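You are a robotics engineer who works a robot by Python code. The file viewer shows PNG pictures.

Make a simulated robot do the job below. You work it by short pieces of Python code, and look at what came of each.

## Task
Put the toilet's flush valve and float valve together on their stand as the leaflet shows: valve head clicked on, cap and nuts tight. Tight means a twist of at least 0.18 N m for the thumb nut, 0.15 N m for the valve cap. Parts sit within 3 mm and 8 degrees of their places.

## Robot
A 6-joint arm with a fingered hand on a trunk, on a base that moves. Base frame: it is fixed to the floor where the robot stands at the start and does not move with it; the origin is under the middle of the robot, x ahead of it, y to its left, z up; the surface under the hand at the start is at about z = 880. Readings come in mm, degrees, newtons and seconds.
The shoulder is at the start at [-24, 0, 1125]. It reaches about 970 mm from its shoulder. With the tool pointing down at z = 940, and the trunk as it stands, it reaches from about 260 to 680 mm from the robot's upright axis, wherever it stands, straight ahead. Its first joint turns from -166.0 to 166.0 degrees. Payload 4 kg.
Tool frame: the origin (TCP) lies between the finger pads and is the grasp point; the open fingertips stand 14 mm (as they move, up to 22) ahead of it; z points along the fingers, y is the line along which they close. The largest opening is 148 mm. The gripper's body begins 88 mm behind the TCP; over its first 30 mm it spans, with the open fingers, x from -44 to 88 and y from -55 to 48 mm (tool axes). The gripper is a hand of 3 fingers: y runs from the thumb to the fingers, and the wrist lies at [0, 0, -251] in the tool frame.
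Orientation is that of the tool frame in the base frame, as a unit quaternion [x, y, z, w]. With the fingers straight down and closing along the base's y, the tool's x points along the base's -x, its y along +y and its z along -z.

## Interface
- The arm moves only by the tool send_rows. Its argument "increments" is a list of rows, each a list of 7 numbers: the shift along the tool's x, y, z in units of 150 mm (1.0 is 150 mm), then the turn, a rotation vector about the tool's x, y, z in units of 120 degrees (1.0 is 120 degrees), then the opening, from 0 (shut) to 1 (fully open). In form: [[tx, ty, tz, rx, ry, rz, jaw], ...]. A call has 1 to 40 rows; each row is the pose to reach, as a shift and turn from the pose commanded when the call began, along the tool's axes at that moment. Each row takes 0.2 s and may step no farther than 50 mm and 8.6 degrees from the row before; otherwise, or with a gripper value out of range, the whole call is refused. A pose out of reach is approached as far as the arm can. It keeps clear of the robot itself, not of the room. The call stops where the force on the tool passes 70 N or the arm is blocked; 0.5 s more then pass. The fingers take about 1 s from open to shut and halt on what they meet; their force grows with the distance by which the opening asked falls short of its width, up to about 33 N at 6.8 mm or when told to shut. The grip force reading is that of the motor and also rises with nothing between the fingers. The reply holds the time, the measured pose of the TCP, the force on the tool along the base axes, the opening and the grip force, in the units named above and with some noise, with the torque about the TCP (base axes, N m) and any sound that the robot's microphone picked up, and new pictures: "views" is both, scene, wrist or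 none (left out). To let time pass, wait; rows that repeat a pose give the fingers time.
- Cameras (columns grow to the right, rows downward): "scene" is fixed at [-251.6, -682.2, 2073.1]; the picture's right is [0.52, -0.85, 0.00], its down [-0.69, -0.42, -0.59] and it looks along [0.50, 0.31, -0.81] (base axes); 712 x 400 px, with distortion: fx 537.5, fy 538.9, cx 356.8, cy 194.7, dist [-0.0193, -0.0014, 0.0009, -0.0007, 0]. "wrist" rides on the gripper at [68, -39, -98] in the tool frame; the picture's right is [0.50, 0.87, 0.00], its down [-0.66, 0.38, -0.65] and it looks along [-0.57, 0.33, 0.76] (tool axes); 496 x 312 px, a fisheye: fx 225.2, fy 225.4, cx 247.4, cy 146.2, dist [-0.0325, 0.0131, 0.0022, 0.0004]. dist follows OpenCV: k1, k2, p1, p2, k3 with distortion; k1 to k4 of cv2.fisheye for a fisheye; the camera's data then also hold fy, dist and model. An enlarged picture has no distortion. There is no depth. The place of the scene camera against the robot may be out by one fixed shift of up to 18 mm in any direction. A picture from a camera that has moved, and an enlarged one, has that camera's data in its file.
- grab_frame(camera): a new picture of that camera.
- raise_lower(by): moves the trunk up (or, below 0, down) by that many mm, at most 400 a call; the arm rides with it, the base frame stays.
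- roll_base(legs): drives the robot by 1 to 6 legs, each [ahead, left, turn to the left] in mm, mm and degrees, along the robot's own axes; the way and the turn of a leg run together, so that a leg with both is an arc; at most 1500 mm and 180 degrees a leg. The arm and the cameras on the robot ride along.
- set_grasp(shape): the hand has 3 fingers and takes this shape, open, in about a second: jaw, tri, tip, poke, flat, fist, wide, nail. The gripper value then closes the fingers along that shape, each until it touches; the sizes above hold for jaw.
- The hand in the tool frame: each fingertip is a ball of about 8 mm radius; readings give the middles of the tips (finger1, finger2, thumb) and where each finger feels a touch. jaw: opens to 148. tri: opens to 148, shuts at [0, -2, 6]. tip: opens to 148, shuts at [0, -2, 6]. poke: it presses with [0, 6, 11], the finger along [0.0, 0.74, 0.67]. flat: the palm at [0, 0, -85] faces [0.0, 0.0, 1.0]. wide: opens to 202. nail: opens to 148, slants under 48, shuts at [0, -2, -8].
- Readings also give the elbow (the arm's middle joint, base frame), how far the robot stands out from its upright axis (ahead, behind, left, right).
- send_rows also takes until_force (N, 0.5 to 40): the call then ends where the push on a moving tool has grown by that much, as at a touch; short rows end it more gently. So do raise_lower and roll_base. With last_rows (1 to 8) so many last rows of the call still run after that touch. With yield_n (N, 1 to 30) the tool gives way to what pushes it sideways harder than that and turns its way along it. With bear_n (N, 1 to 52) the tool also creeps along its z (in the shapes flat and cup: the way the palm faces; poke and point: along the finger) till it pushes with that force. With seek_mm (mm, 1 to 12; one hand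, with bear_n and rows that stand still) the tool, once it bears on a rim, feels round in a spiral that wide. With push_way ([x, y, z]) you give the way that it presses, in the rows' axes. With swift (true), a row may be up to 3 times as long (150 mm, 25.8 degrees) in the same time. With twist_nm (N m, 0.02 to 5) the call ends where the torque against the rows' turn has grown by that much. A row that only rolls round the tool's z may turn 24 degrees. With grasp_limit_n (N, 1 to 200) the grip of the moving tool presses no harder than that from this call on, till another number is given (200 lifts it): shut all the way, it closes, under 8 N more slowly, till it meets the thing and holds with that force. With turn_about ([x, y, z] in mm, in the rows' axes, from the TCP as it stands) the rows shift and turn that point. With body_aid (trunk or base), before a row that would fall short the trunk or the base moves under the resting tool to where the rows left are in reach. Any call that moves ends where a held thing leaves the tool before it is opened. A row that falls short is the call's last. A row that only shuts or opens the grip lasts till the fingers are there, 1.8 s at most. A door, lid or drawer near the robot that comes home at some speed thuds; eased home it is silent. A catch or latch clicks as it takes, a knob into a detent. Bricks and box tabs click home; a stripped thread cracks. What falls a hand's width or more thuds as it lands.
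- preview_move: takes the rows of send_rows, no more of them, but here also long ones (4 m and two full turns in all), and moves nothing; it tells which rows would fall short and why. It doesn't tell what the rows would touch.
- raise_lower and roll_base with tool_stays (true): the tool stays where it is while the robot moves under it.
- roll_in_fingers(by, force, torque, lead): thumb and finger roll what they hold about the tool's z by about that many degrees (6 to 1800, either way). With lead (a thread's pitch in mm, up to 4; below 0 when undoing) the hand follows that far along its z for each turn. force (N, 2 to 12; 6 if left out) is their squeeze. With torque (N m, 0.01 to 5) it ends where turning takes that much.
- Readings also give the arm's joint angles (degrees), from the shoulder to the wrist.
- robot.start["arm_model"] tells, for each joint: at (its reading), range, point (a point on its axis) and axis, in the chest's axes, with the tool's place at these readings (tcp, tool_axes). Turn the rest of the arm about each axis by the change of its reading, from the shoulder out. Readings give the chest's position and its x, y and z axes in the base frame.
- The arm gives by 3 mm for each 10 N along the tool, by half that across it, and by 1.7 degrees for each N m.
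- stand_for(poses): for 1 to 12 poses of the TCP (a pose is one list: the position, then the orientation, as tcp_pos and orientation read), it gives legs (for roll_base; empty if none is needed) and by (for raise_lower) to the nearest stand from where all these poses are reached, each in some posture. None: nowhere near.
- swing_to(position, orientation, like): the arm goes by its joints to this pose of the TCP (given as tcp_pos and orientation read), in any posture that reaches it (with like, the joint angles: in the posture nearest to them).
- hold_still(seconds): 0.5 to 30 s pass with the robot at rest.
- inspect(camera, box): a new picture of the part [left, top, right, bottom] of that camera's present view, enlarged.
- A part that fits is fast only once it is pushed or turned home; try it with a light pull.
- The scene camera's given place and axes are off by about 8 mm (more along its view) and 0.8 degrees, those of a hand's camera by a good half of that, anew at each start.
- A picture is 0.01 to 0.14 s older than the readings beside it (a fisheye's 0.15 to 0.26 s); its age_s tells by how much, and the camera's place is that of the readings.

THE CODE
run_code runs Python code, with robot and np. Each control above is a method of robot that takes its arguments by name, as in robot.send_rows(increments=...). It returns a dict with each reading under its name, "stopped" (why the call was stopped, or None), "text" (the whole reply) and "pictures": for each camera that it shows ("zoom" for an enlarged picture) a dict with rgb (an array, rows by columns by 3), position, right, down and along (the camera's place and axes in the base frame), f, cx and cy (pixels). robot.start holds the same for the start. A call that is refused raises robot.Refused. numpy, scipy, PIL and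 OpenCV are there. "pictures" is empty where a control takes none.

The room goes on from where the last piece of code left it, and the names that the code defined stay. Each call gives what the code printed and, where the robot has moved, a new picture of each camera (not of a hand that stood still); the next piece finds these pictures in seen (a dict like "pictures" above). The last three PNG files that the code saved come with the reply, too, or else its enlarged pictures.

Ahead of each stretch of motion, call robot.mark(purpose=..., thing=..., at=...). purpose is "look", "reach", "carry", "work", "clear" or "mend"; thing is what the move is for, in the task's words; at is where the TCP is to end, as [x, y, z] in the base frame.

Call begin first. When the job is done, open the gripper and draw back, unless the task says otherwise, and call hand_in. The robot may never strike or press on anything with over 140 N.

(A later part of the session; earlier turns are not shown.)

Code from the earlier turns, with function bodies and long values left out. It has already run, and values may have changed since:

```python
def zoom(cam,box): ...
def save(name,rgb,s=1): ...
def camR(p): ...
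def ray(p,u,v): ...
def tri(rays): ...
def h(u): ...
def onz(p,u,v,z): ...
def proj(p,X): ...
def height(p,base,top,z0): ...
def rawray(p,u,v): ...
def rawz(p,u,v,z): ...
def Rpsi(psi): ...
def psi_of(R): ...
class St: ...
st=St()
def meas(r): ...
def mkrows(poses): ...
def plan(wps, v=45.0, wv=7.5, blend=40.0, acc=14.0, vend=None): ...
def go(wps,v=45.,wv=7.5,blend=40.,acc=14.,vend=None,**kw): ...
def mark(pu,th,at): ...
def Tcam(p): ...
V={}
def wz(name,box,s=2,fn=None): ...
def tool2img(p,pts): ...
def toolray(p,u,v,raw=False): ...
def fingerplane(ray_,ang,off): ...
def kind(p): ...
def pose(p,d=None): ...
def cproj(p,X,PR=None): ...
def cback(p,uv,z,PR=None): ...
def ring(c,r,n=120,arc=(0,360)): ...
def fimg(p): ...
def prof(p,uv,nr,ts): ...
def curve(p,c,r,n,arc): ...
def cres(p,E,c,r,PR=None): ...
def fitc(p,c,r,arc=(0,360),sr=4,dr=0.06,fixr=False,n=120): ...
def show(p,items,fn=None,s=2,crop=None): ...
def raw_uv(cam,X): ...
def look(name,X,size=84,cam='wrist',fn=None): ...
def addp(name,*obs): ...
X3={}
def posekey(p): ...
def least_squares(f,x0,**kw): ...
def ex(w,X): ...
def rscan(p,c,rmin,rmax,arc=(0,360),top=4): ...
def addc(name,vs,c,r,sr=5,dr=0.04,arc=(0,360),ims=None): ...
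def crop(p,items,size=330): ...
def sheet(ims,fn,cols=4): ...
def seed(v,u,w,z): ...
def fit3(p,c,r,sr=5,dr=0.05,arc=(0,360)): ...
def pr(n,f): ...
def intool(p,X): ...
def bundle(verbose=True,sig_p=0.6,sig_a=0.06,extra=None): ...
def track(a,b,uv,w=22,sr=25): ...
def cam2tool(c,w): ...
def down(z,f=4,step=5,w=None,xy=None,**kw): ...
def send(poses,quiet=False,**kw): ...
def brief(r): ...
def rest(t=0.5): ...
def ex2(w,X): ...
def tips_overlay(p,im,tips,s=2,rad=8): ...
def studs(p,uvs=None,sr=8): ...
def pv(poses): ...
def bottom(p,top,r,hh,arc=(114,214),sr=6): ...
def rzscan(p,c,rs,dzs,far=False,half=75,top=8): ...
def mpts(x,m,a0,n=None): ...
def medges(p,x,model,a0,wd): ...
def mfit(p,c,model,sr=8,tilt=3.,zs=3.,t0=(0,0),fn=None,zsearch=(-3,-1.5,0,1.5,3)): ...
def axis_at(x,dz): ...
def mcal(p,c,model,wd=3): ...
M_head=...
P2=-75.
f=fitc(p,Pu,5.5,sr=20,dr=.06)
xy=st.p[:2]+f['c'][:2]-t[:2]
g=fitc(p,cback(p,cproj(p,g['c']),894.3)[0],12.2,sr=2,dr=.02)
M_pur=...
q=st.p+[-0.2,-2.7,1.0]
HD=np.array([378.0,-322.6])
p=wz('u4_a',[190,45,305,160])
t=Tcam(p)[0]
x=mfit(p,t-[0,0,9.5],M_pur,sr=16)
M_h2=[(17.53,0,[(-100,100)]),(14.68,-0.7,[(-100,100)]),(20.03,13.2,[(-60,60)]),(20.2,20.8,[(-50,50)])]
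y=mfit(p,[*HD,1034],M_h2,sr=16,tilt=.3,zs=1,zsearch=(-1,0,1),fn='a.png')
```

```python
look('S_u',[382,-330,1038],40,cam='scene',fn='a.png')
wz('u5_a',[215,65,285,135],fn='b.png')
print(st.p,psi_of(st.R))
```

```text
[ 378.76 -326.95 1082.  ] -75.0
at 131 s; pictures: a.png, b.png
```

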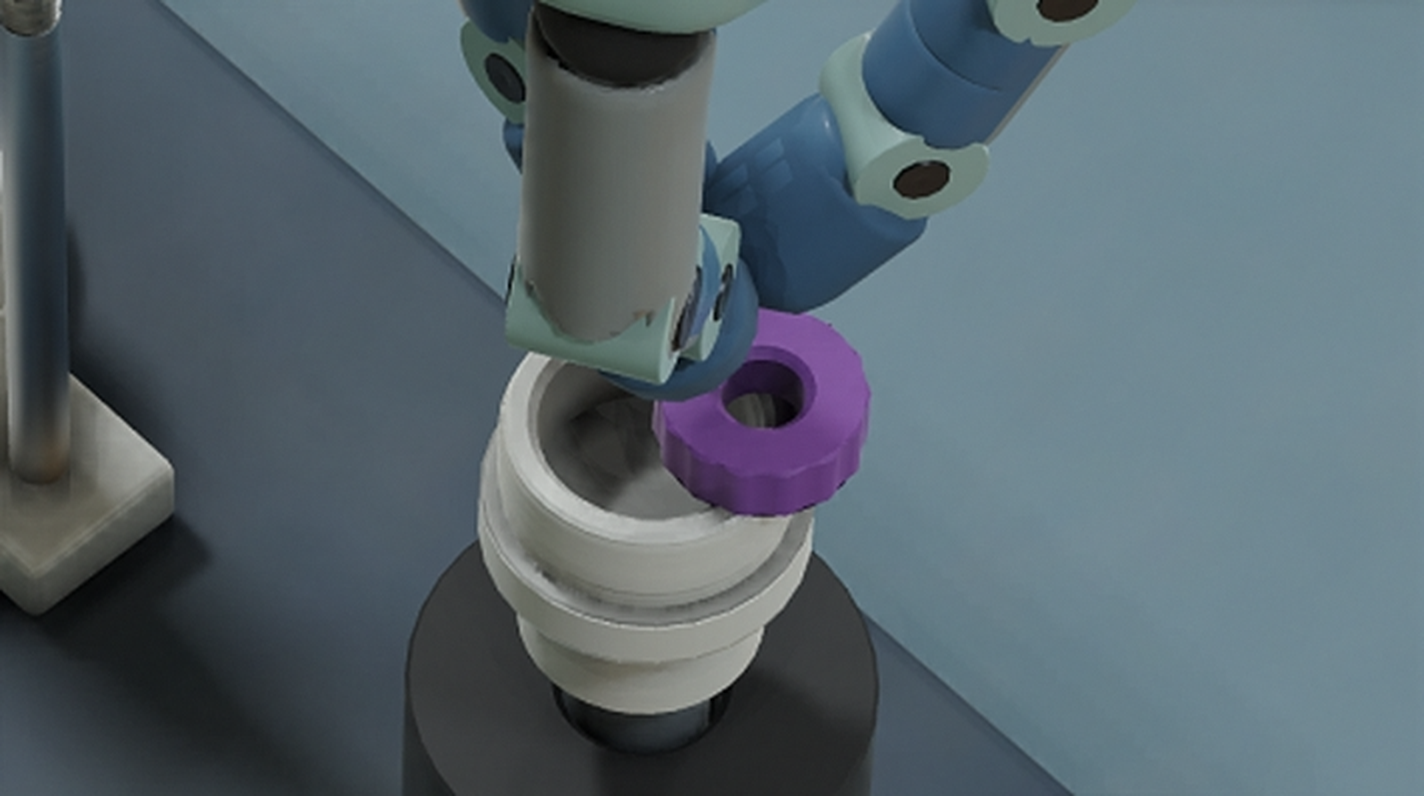

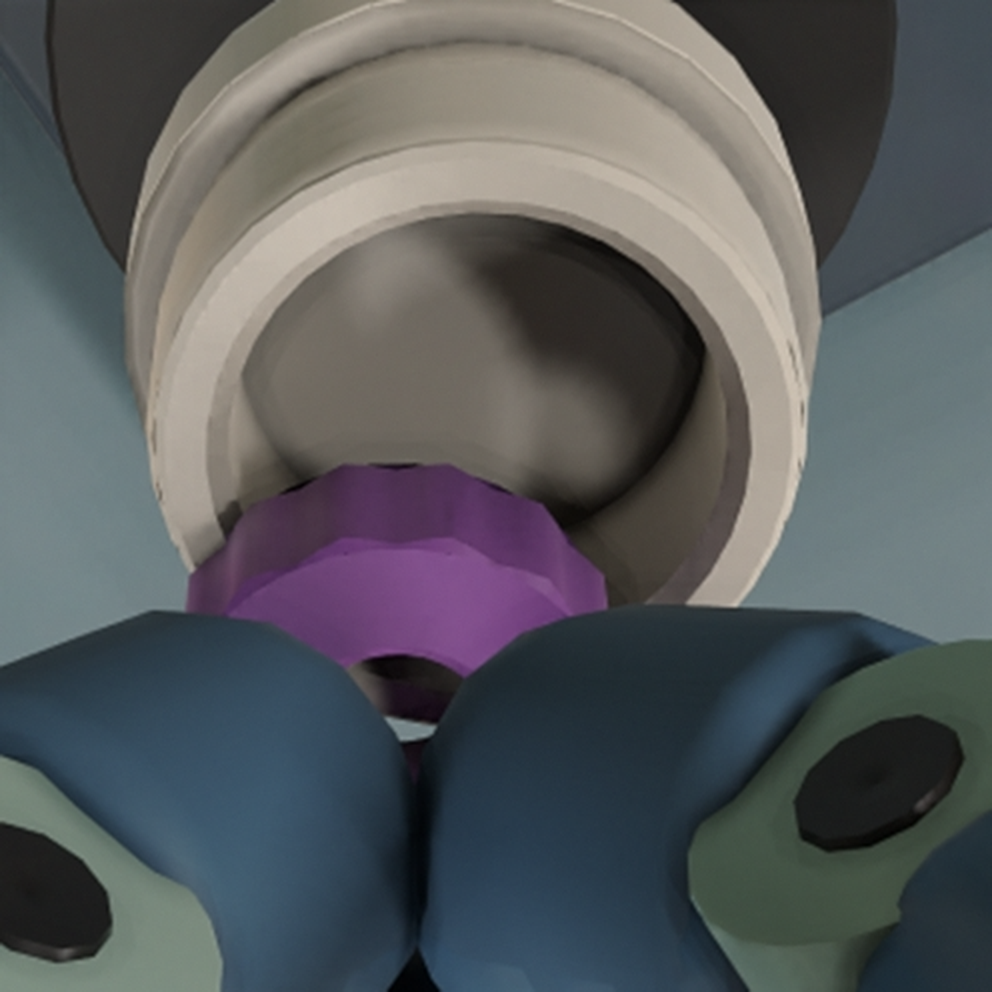

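```python
z=V['S_u']
a=fitc(z,seed('S_u',768,388,1043.3),6.1,sr=3,dr=.04); pr('pur',a)
b=fitc(z,seed('S_u',655,428,1033.8),17.5,sr=8,dr=.02,arc=(130,260)); pr('head',b); d=a['c'][:2]-b['c'][:2]; print(d,np.linalg.norm(d))
mark('mend','purple insert',[*(HD+d),1053])
xy=st.p[:2]+(y[:2]+d-t[:2])
r=go([([*xy,1070],P2,40)],v=10,acc=6); rest()
p=wz('u6_a',[195,60,300,165]); t=Tcam(p)[0]; print(t)
x=mfit(p,[*t[:2],1043.3],M_pur,sr=24,tilt=1,zs=1,zsearch=(0,),fn='a.png')
y=mfit(p,[*(x[:2]-d),1033.7],M_h2,sr=14,tilt=.3,zs=1,zsearch=(-1,0,1),fn='b.png')
```

```text
pur [ 383.57 -334.53 1043.3 ] r 5.87 n 85 rms 0.34
head [ 377.97 -322.51 1033.8 ] r 17.34 n 104 rms 0.23
[  5.6  -12.02] 13.263285545395915
time: 132.3 | tcp_pos: [385.1, -334.7, 1070.7] | ft_force: [-0.5, 0.2, -0.2] | wrist_torque: [0.05, 0.01, -0.03] | width: 39.2 | gripper_force: 0.1 | fingertips: [[23.9, 14.2, 6.1], [-23.6, 12.7, 4.8], [-0.9, -27.1, 6.0]]
time: 132.9 | tcp_pos: [384.9, -334.7, 1070.6] | ft_force: [-0.2, -0.1, 0.3] | mean force: [0.03, -0.42, -0.37] | wrist_torque: [0.02, 0.0, 0.01] | width: 39.6 | gripper_force: 0.1 | fingertips: [[24.3, 13.8, 5.8], [-23.1, 14.3, 5.5], [-0.2, -28.7, 5.8]]
[ 384.56 -334.51 1070.38]
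mfit [ 384.86 -334.56 1042.82] tilt [-0.64  0.51] inl 202/227
mfit [ 378.8  -322.02 1034.6 ] tilt [-0.62  0.58] inl 142/209
at 133 s; pictures: scene, wrist, a.png, b.png
```

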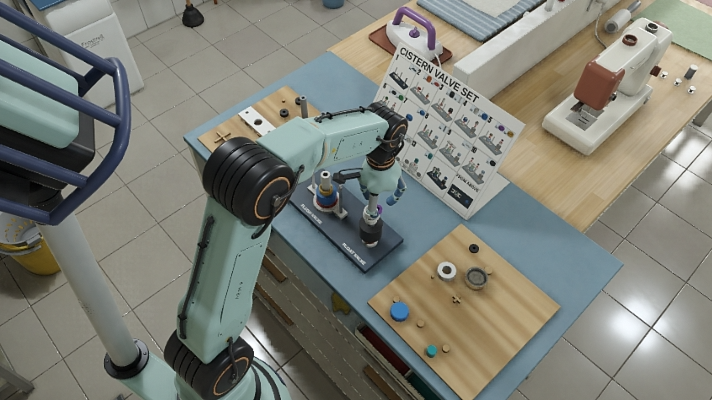

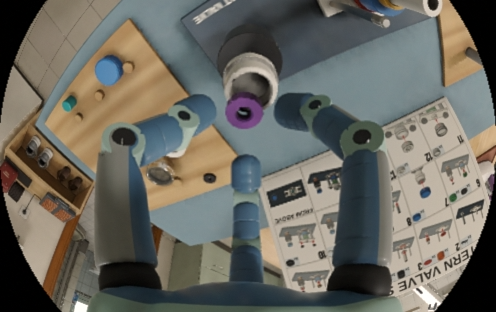

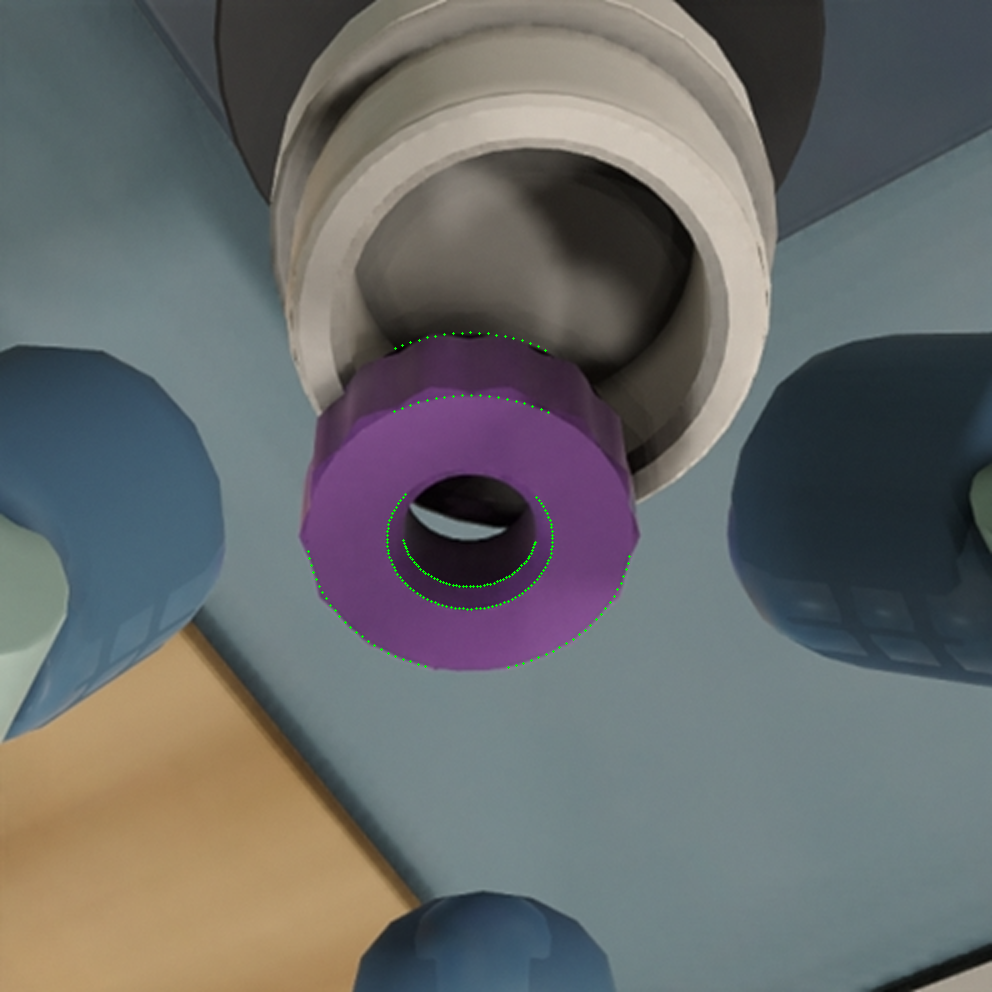

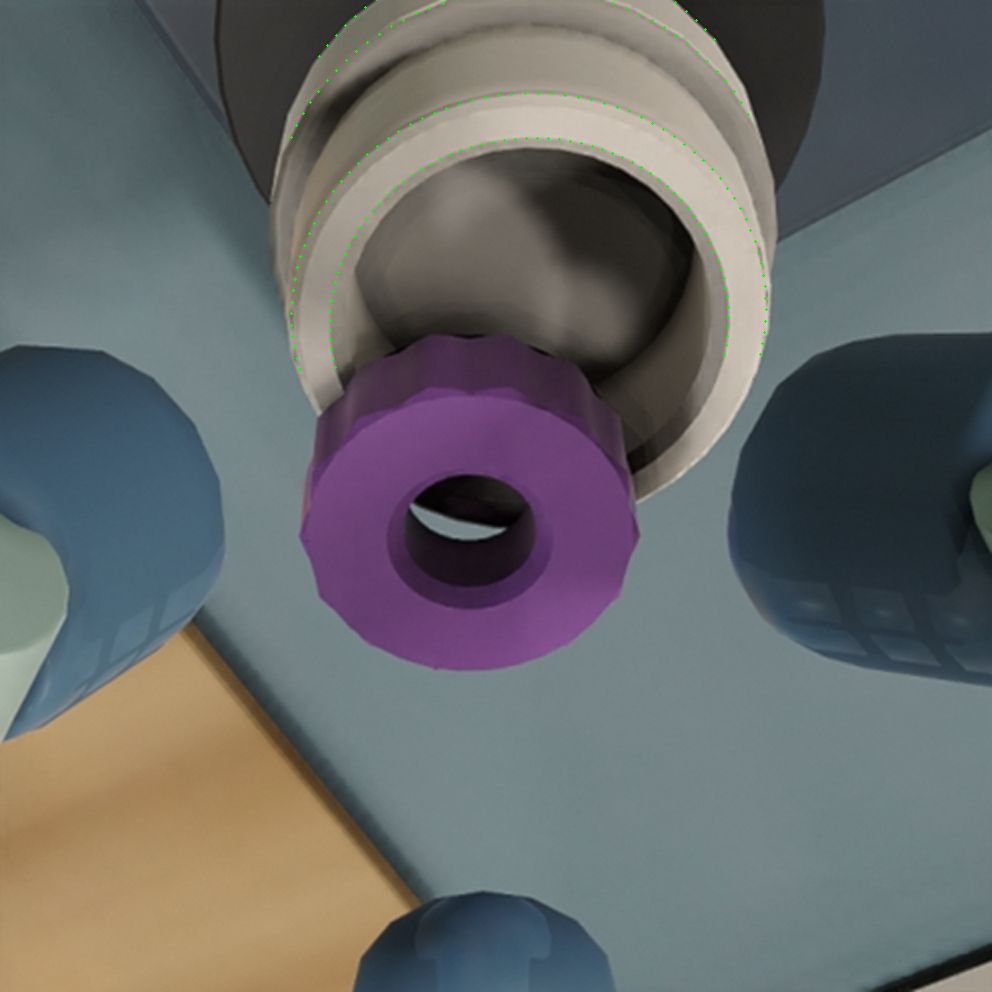

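```python
d=np.array([5.6,-12.1]); xy=st.p[:2]-0.05*d
r=down(1050,f=2,step=3.5,w=36,xy=xy)
p=wz('u7_a',[195,70,300,175]); t=Tcam(p)[0]; print(t,st.p)
x=mfit(p,[384.7,-334.4,1043.3],M_pur,sr=14,tilt=1,zs=1,zsearch=(0,),fn='a.png'); print(intool(p,x[:3]))
```

```text
time: 134.8 | tcp_pos: [385.1, -332.6, 1052.0] | ft_force: [-0.3, 0.7, 0.1] | wrist_torque: [0.0, -0.01, -0.02] | width: 36.5 | gripper_force: 0.1 | fingertips: [[22.0, 12.9, 5.9], [-22.3, 13.1, 5.4], [0.1, -25.8, 6.3]] | touch: [[23.7, 9.0, 14.3], -, -] | stopped in row 6: the force on the tool changed by as much as was asked; the commanded pose now lies on the row's line, as far along as the tool got
[ 385.37 -335.29 1050.94] [ 384.14 -333.83 1051.98]
mfit [ 385.62 -336.22 1042.07] tilt [-0.76  0.54] inl 207/227
[-0.94 -0.06  8.87]
at 135 s; pictures: scene, wrist, a.png
```

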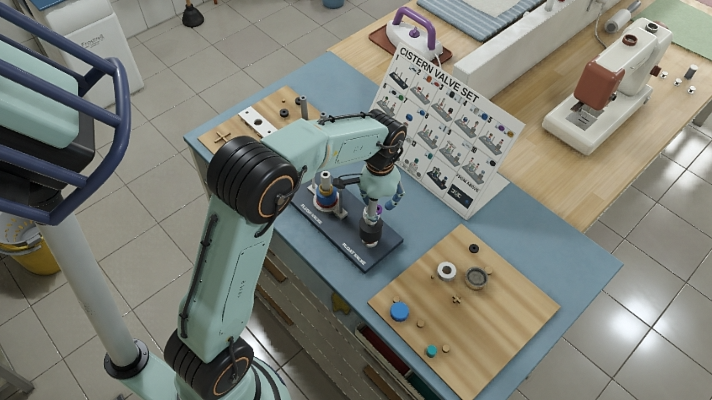

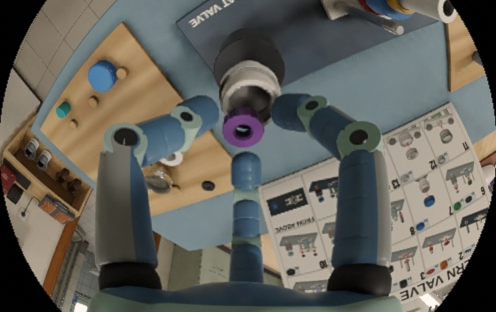

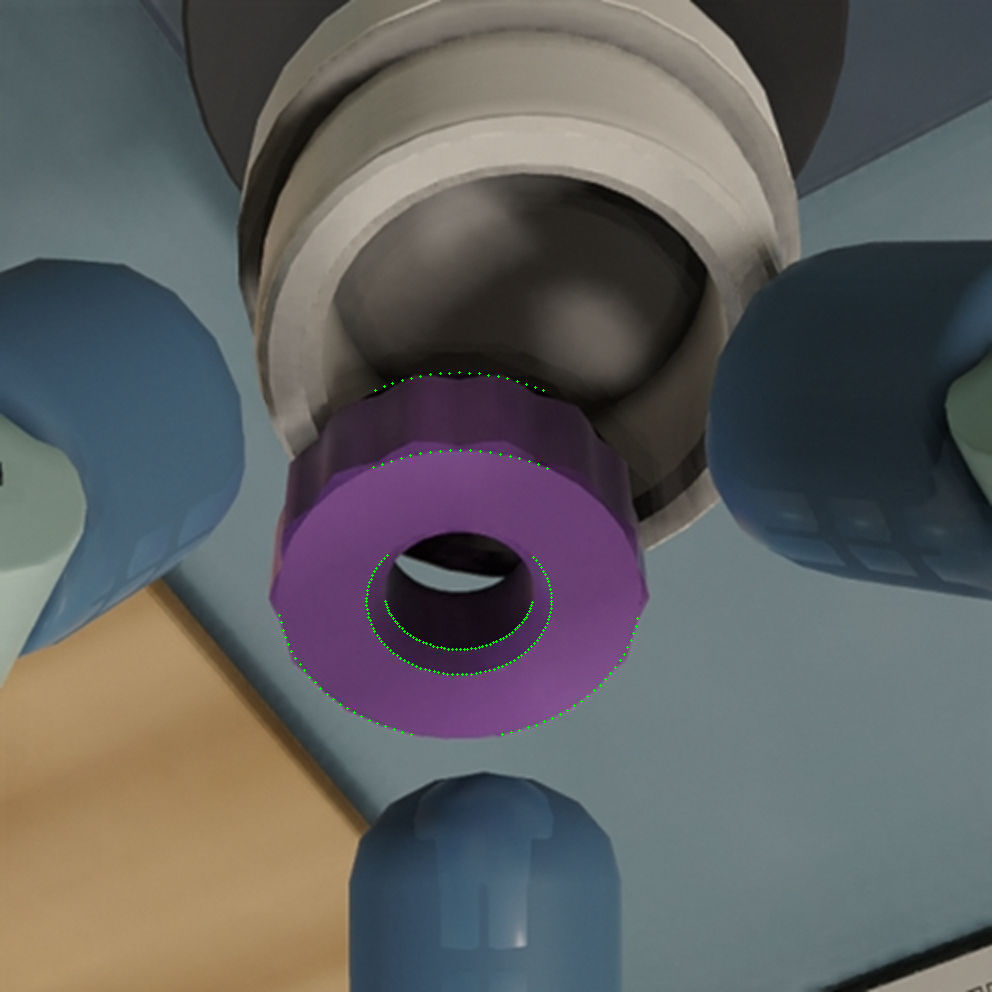

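```python
M_h3=[(17.53,0,[(-100,100)]),(14.68,-0.7,[(-100,100)]),(20.03,13.2,[(-60,60)])]
y=mfit(p,[*(x[:2]-d),1033],M_h3,sr=8,tilt=.3,zs=.5,zsearch=(0,)); hd_cmd=st.p[:2]+y[:2]-t[:2]
q=st.p+[0,0,-0.6]
r=send([(q,st.R,31),(q,st.R,0)],grasp_limit_n=4)
p=wz('u8_a',[195,70,300,175]); t=Tcam(p)[0]; x=mfit(p,t-[0,0,9],M_pur,sr=20,tilt=2,zs=1.5,fn='a.png'); print(intool(p,x[:3]))
```

```text
mfit [ 379.49 -323.62 1033.71] tilt [-0.79  0.84] inl 115/175
time: 136.3 | tcp_pos: [385.2, -332.5, 1052.1] | ft_force: [1.2, 0.3, 0.1] | wrist_torque: [-0.03, -0.02, 0.02] | width: 21.2 | gripper_force: 3.2 | fingertips: [[15.7, 8.8, 6.1], [-15.7, 8.9, 5.8], [1.0, -20.1, 5.7]] | touch: [[9.9, 5.6, 5.8], [-11.3, 5.2, 5.6], [-0.7, -13.6, 6.5]]
mfit [ 386.15 -335.75 1041.53] tilt [-0.31  1.02] inl 199/227
[-0.71  0.43  9.51]
at 136 s; pictures: scene, wrist, a.png
```

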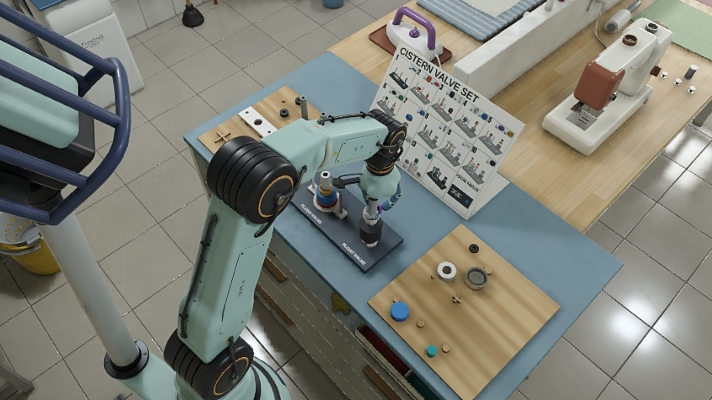

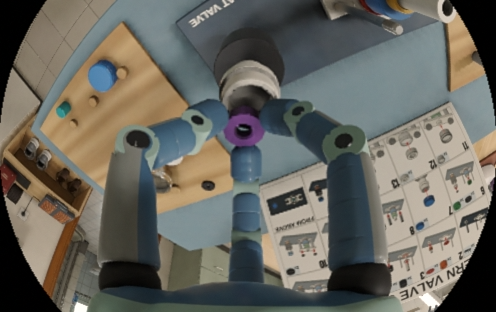

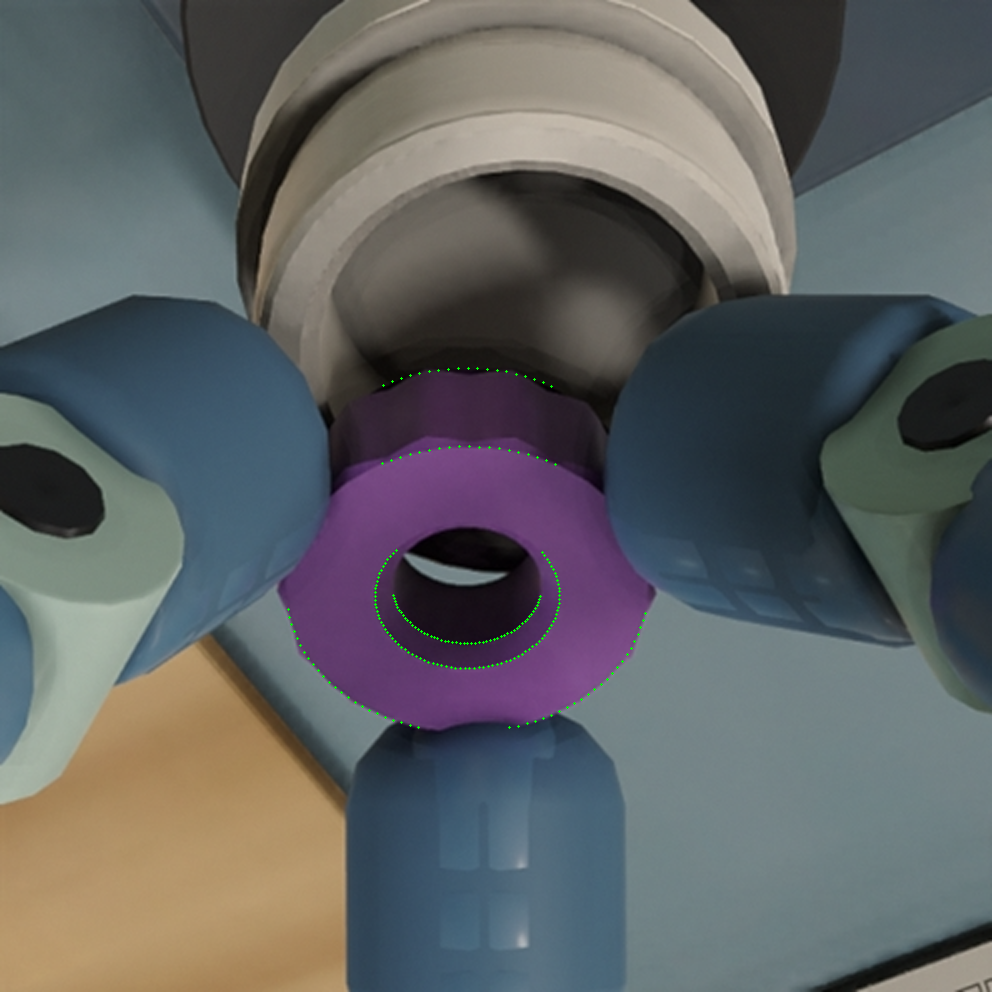

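```python
M_h4=[(17.53,0,[(-60,60)]),(14.68,-0.7,[(-60,60)]),(20.03,13.2,[(-60,60)])]
y=mfit(p,[379.5,-323.5,x[2]-9.5],M_h4,sr=8,tilt=.3,zs=.5,zsearch=(0,),t0=(-.7,.7)); dd=y[:2]-axis_at(x,9)[:2]; print(dd)
s=st.p.copy()
r=send([(s+np.r_[dd*k,zz],st.R,0) for k,zz in ((0.08,1.3),(0.4,1.5),(0.8,1.5),(1,1.0),(1,0.8),(1,0.8),(1,0.8))])
p=wz('u9_a',[195,70,300,175]); t=Tcam(p)[0]; x=mfit(p,t-[0,0,9.5],M_pur,sr=10,tilt=2,zs=1.5); print(intool(p,x[:3]))
M_h5=[(17.53,0,[(-35,35)]),(14.68,-0.7,[(-30,30)]),(20.03,13.2,[(-45,45)]),(20.2,20.8,[(-45,45)])]
y=mfit(p,[*x[:2],x[2]-10.5],M_h5,sr=14,tilt=.3,zs=.5,zsearch=(0,),t0=(-.7,.7),fn='a.png'); print(y[:2]-axis_at(x,9)[:2])
```

```text
mfit [ 379.84 -324.03 1031.98] tilt [-0.24  1.25] inl 92/123
[-6.15 11.78]
time: 137.9 | tcp_pos: [378.2, -321.0, 1052.1] | ft_force: [-0.7, 0.2, 0.3] | mean force: [-0.27, 0.38, -0.02] | wrist_torque: [0.0, 0.01, 0.01] | width: 21.1 | gripper_force: 3.6 | fingertips: [[15.7, 8.8, 6.1], [-15.7, 8.9, 5.8], [0.9, -19.3, 4.8]] | touch: [[9.4, 7.3, 5.7], [-12.2, 5.0, 6.7], [-1.3, -12.7, 6.4]]
mfit [ 378.95 -323.18 1043.43] tilt [1.06 1.15] inl 204/227
[-0.96  0.48  8.86]
mfit [ 379.3  -323.73 1032.89] tilt [-0.17  1.29] inl 88/107
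[ 0.53 -0.72]
at 138 s; pictures: scene, wrist, a.png
```

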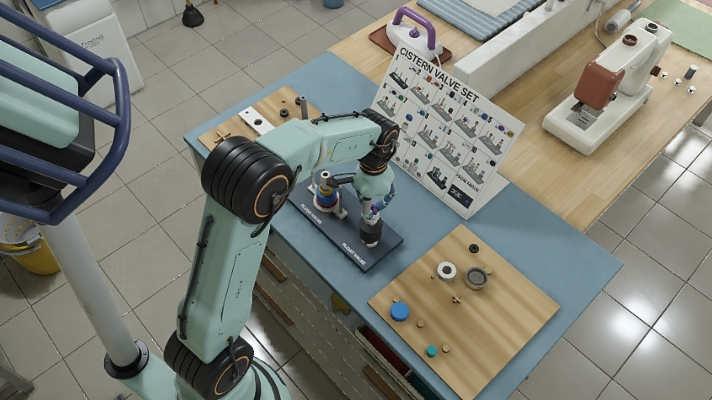

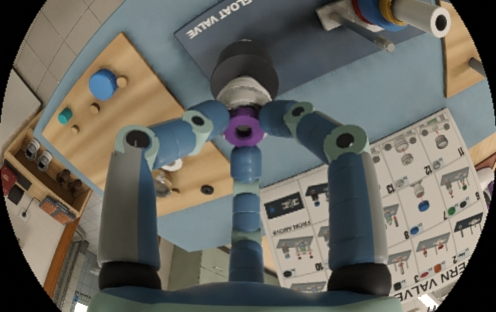

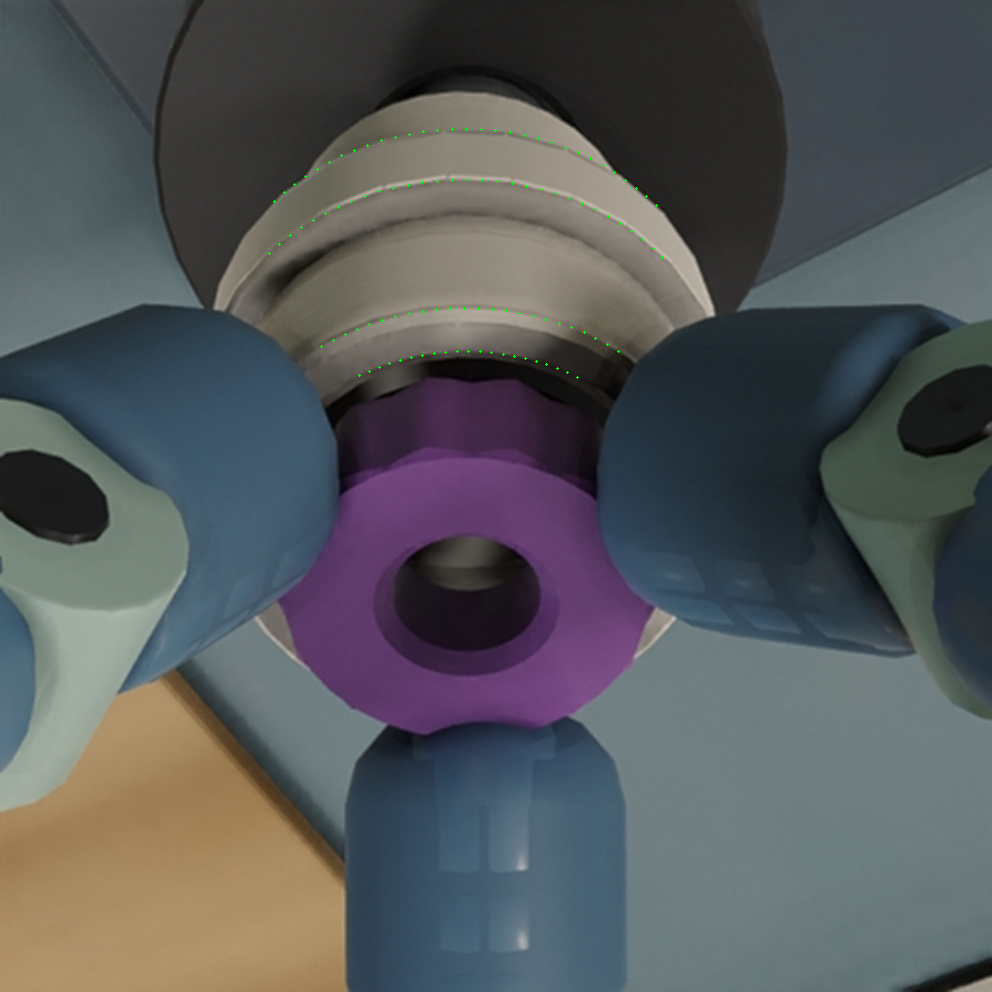

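```python
q=st.p+[0.4,-0.55,-1.5]
r=send([(q,st.R,0),(q,st.R,0),(q,st.R,36)])
rest()
p=wz('u10_a',[195,70,300,175],fn='a.png')
HD_cmd=q.copy(); HD_tool=intool(V['u9_a'],x[:3])
```

```text
time: 139.4 | tcp_pos: [379.3, -320.7, 1049.8] | ft_force: [-0.6, -0.9, 0.0] | mean force: [-0.4, 0.05, 1.58] | wrist_torque: [-0.04, 0.0, 0.01] | width: 36.5 | gripper_force: 0.1 | fingertips: [[23.0, 12.9, 6.7], [-23.7, 12.6, 6.1], [0.4, -26.4, 5.5]]
time: 139.9 | tcp_pos: [379.3, -320.6, 1049.9] | ft_force: [0.0, -0.5, -0.3] | mean force: [-0.07, 0.13, 0.05] | wrist_torque: [-0.01, 0.0, 0.02] | width: 36.0 | gripper_force: 0.2 | fingertips: [[23.0, 12.9, 6.7], [-23.7, 12.6, 6.1], [0.4, -26.4, 5.5]]
at 140 s; pictures: scene, wrist, a.png
```

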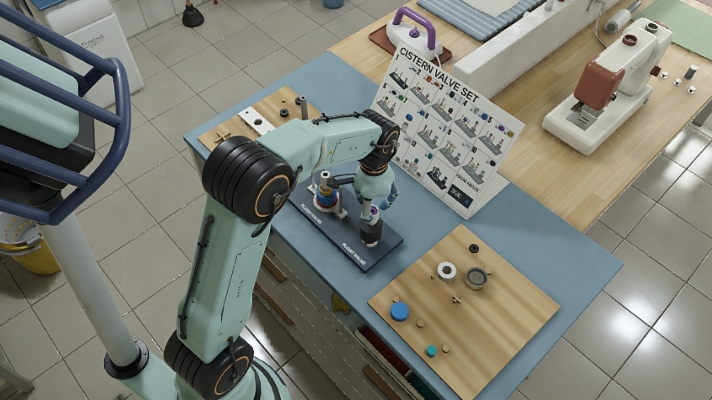

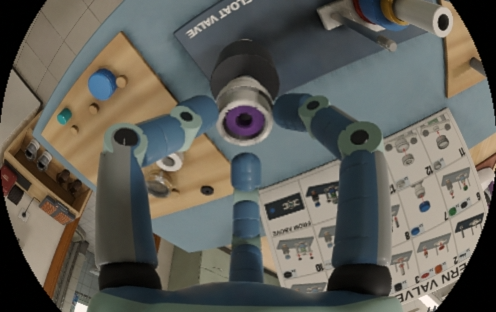

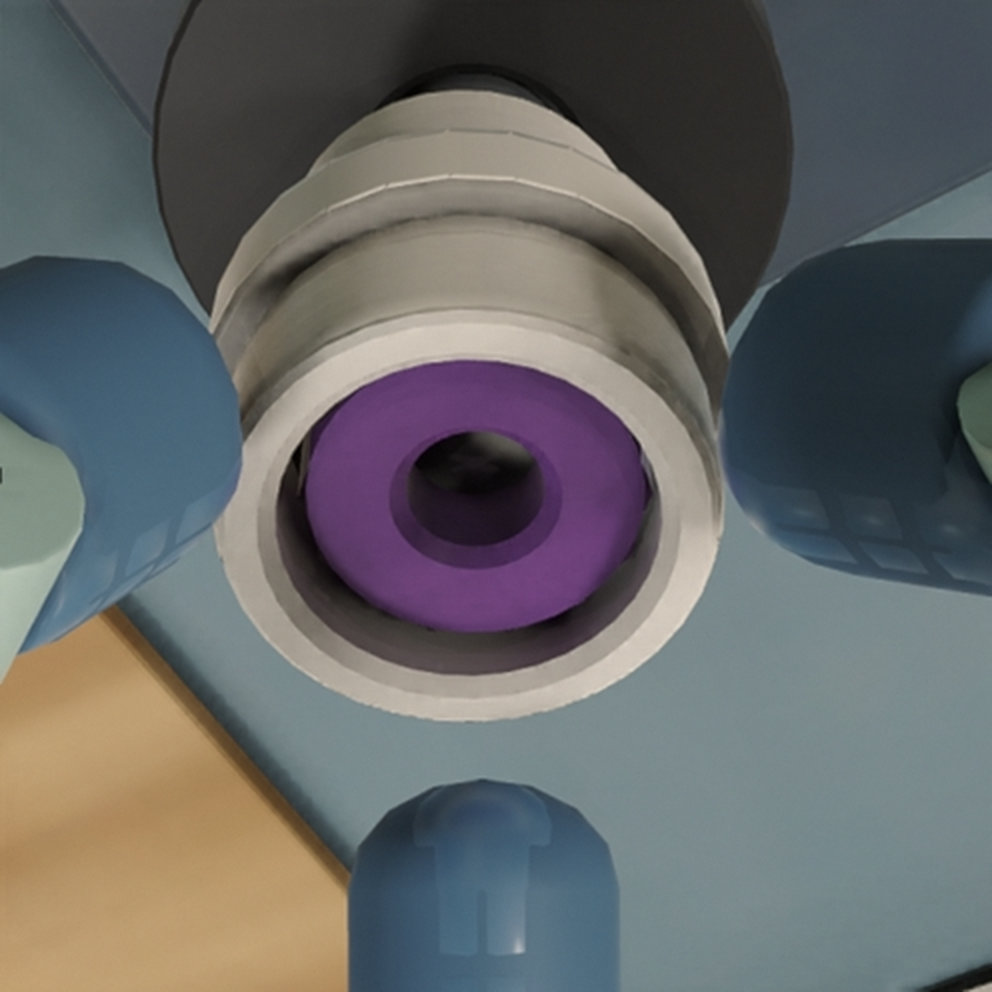

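```python
t=Tcam(p)[0]
y=mfit(p,[379.3,-323.7,1033],M_head,sr=10,tilt=.5,zs=1); HD_ref=intool(p,y[:3]); print(HD_ref)
x=mfit(p,y[:3]-[0,0,4.5],M_pur[:3],sr=12,tilt=3,zs=2); print(x[:3]-y[:3])
Di=X3['dia']
mark('clear','purple insert',[*st.p[:2],1085])
mark('reach','black diaphragm',[Di[0],Di[1],895])
r=go([([*st.p[:2],1085],P2,50),([470,-510,1050],P2,100),([Di[0]+1,Di[1]-1,995],P2,130)],blend=[15,40])
r=robot.set_grasp(shape='nail'); brief(r); st.w=148
r=go([([Di[0]+1,Di[1]-1,960],P2,60),([Di[0]+1,Di[1]-1,935],P2,36)],v=14,acc=8,blend=1); rest()
p=wz('d1_a',[205,60,288,143]); t=Tcam(p)[0]; print(t)
f=fitc(p,[Di[0]+2,Di[1]-2,889.5],12.4,sr=24,dr=.04); pr('dia',f); show(p,[f],'a.png')
wz('d1_b',[150,60,345,255],fn='b.png'); look('S_d',[Di[0],Di[1],930],60,cam='scene',fn='c.png')
```

```text
mfit [ 379.22 -323.07 1035.3 ] tilt [-0.57  0.89] inl 251/292
[ 0.26 -0.05 15.58]
mfit [ 380.4  -323.64 1029.55] tilt [-0.48  0.91] inl 190/208
[ 1.17 -0.57 -5.75]
time: 142.4 | tcp_pos: [505.9, -558.5, 995.6] | ft_force: [-0.1, -0.3, 0.0] | wrist_torque: [0.0, -0.02, -0.01] | width: 126.2 | gripper_force: 0.0 | fingertips: [[62.9, 36.5, 6.2], [-63.2, 36.4, 6.4], [0.3, -73.1, 5.8]]
time: 143.3 | tcp_pos: [506.0, -558.6, 995.5] | ft_force: [0.0, 0.2, 0.4] | wrist_torque: [0.0, -0.02, -0.03] | width: 146.9 | gripper_force: 0.2 | fingertips: [[70.8, 41.0, 5.8], [-70.9, 40.8, 6.4], [0.3, -82.2, 5.7]]
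time: 144.9 | tcp_pos: [505.1, -557.2, 935.7] | ft_force: [0.4, -0.1, 0.2] | wrist_torque: [0.01, 0.02, -0.01] | width: 59.3 | gripper_force: 0.0 | fingertips: [[27.3, 15.1, -7.4], [-26.5, 16.0, -7.0], [0.0, -42.9, 4.0]]
time: 145.5 | tcp_pos: [505.1, -557.2, 935.8] | ft_force: [-0.1, 0.5, -0.1] | mean force: [0.09, 0.22, 0.34] | wrist_torque: [0.0, 0.02, 0.0] | width: 43.3 | gripper_force: 0.1 | fingertips: [[22.6, 11.2, -9.3], [-22.4, 12.0, -8.5], [0.2, -30.5, -4.6]]
[ 505.86 -557.77  935.03]
dia [ 507.59 -557.79  889.5 ] r 12.88 n 114 rms 0.22
at 146 s; pictures: scene, wrist, a.png, b.png, c.png
```

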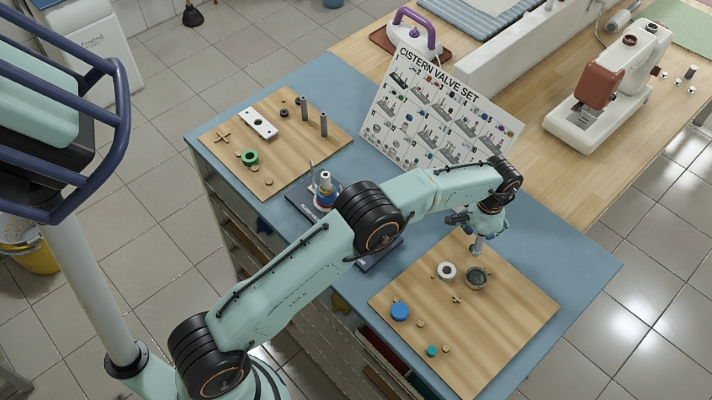

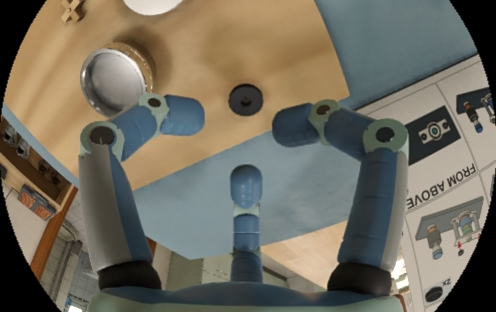

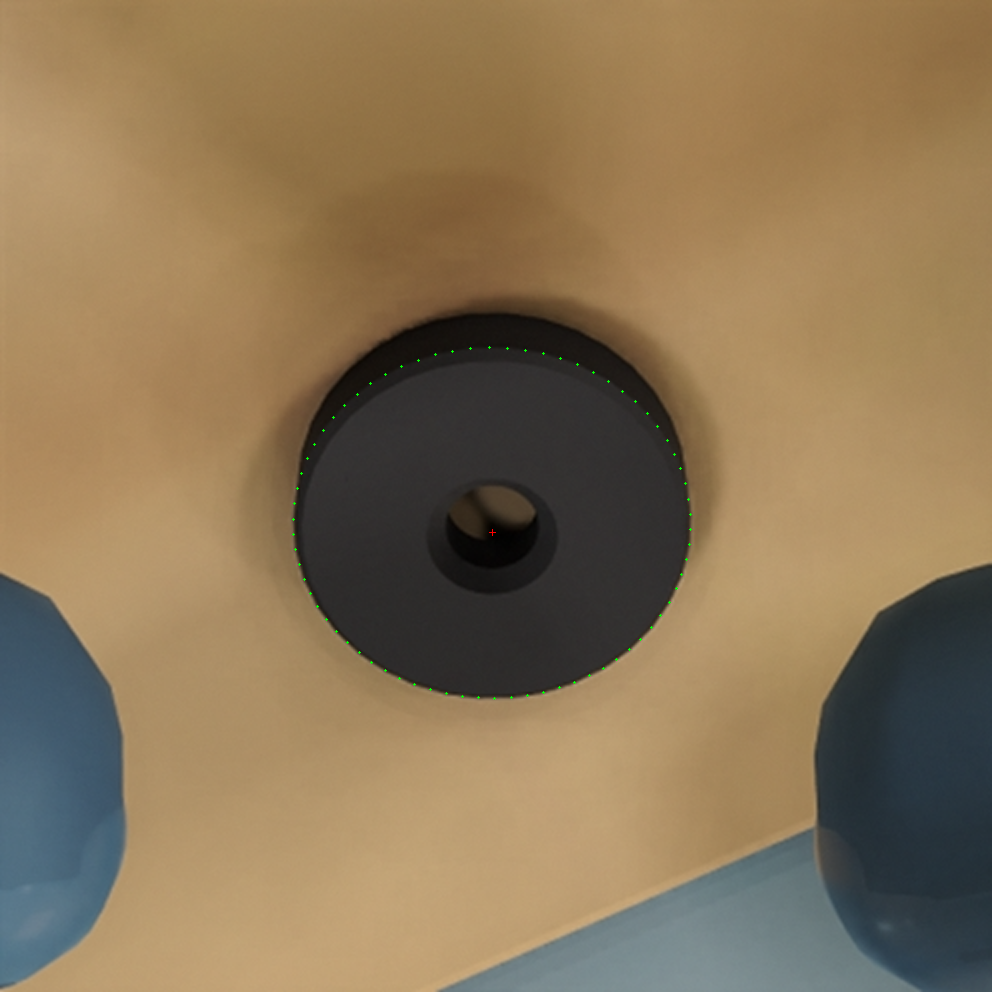

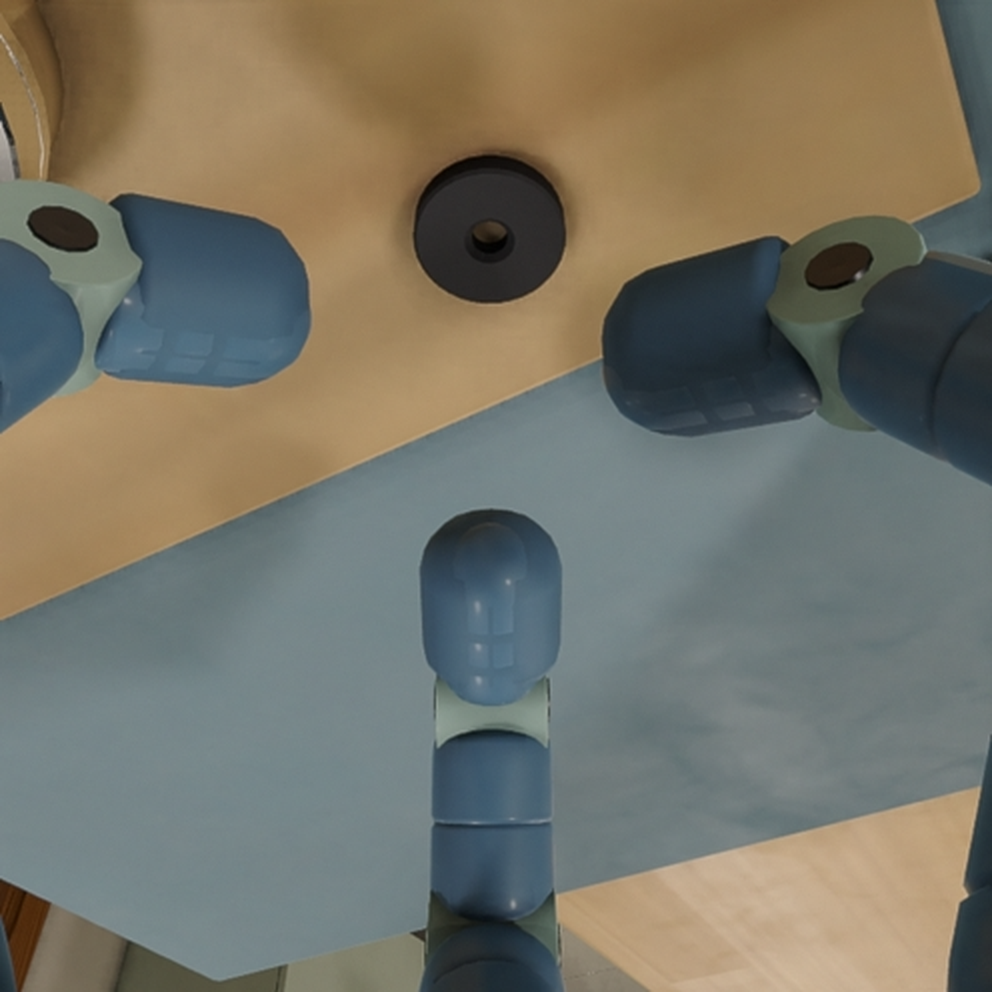

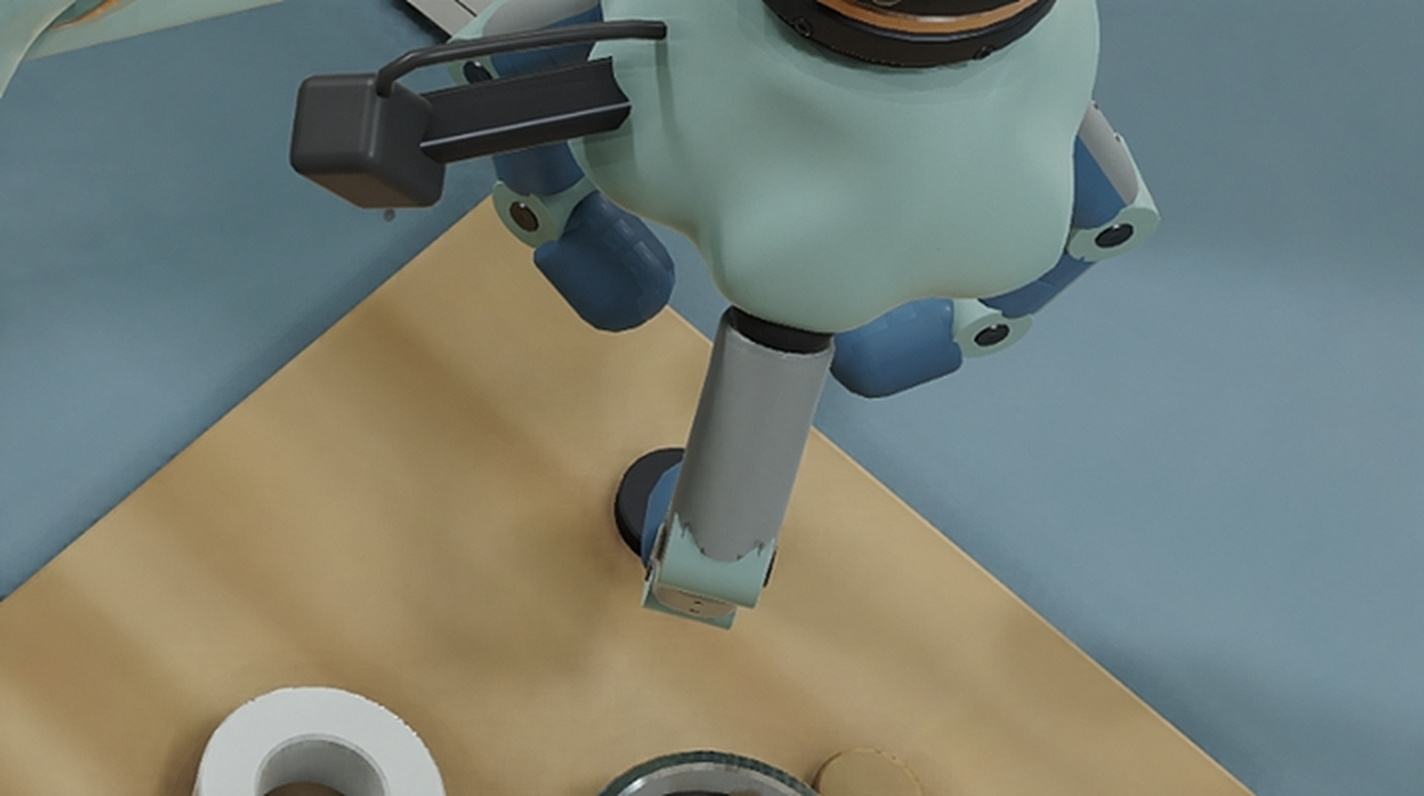

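```python
f=fitc(p,cback(p,cproj(p,f['c']),890.3)[0],12.8,sr=2,dr=.02); pr('dia',f)
M_dia=mcal(p,f['c'],[(f['r'],0,[(-27,27),(95,165),(195,265)]),(4.2,-.7,[(0,357)]),(3.0,0.7,[(100,260)]),(12.8,5.3,[(-27,27)])])
xy=st.p[:2]+f['c'][:2]-t[:2]
r=go([([*xy,900],P2,36)],v=16,acc=8)
r=down(882,f=3,step=3)
p=wz('d2_a',[185,85,310,210]); t=Tcam(p)[0]; print(t,st.p)
x=mfit(p,[*f['c'][:2],890.3],M_dia,sr=24,tilt=1,zs=1.5,fn='a.png'); print(intool(p,x[:3]))
```

```text
dia [ 507.27 -557.46  890.3 ] r 12.81 n 115 rms 0.22
[(np.float64(12.81), 0), (np.float64(4.22), -0.7), (np.float64(3.05), 0.7), (np.float64(12.57), 5.3)]
time: 147.1 | tcp_pos: [506.1, -556.5, 900.3] | ft_force: [0.5, 0.7, 0.2] | wrist_torque: [-0.02, -0.02, 0.0] | width: 36.8 | gripper_force: 0.0 | fingertips: [[21.1, 13.1, -7.8], [-22.8, 13.4, -8.1], [-0.3, -26.3, -7.7]]
time: 148.8 | tcp_pos: [507.0, -557.8, 887.7] | ft_force: [0.8, -0.3, 1.4] | wrist_torque: [0.01, 0.01, -0.02] | width: 36.9 | gripper_force: 0.0 | fingertips: [[21.1, 13.1, -7.8], [-22.8, 13.4, -8.1], [-0.3, -26.3, -7.7]] | touch: [-, -, [0.0, -26.3, 0.3]] | stopped in row 6: the force on the tool changed by as much as was asked; the commanded pose now lies on the row's line, as far along as the tool got
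[ 505.07 -559.89  887.38] [ 506.11 -557.52  887.7 ]
mfit [ 505.72 -559.29  890.43] tilt [-0.1  -0.17] inl 219/260
[ 0.41  0.79 -3.05]
at 149 s; pictures: scene, wrist, a.png
```

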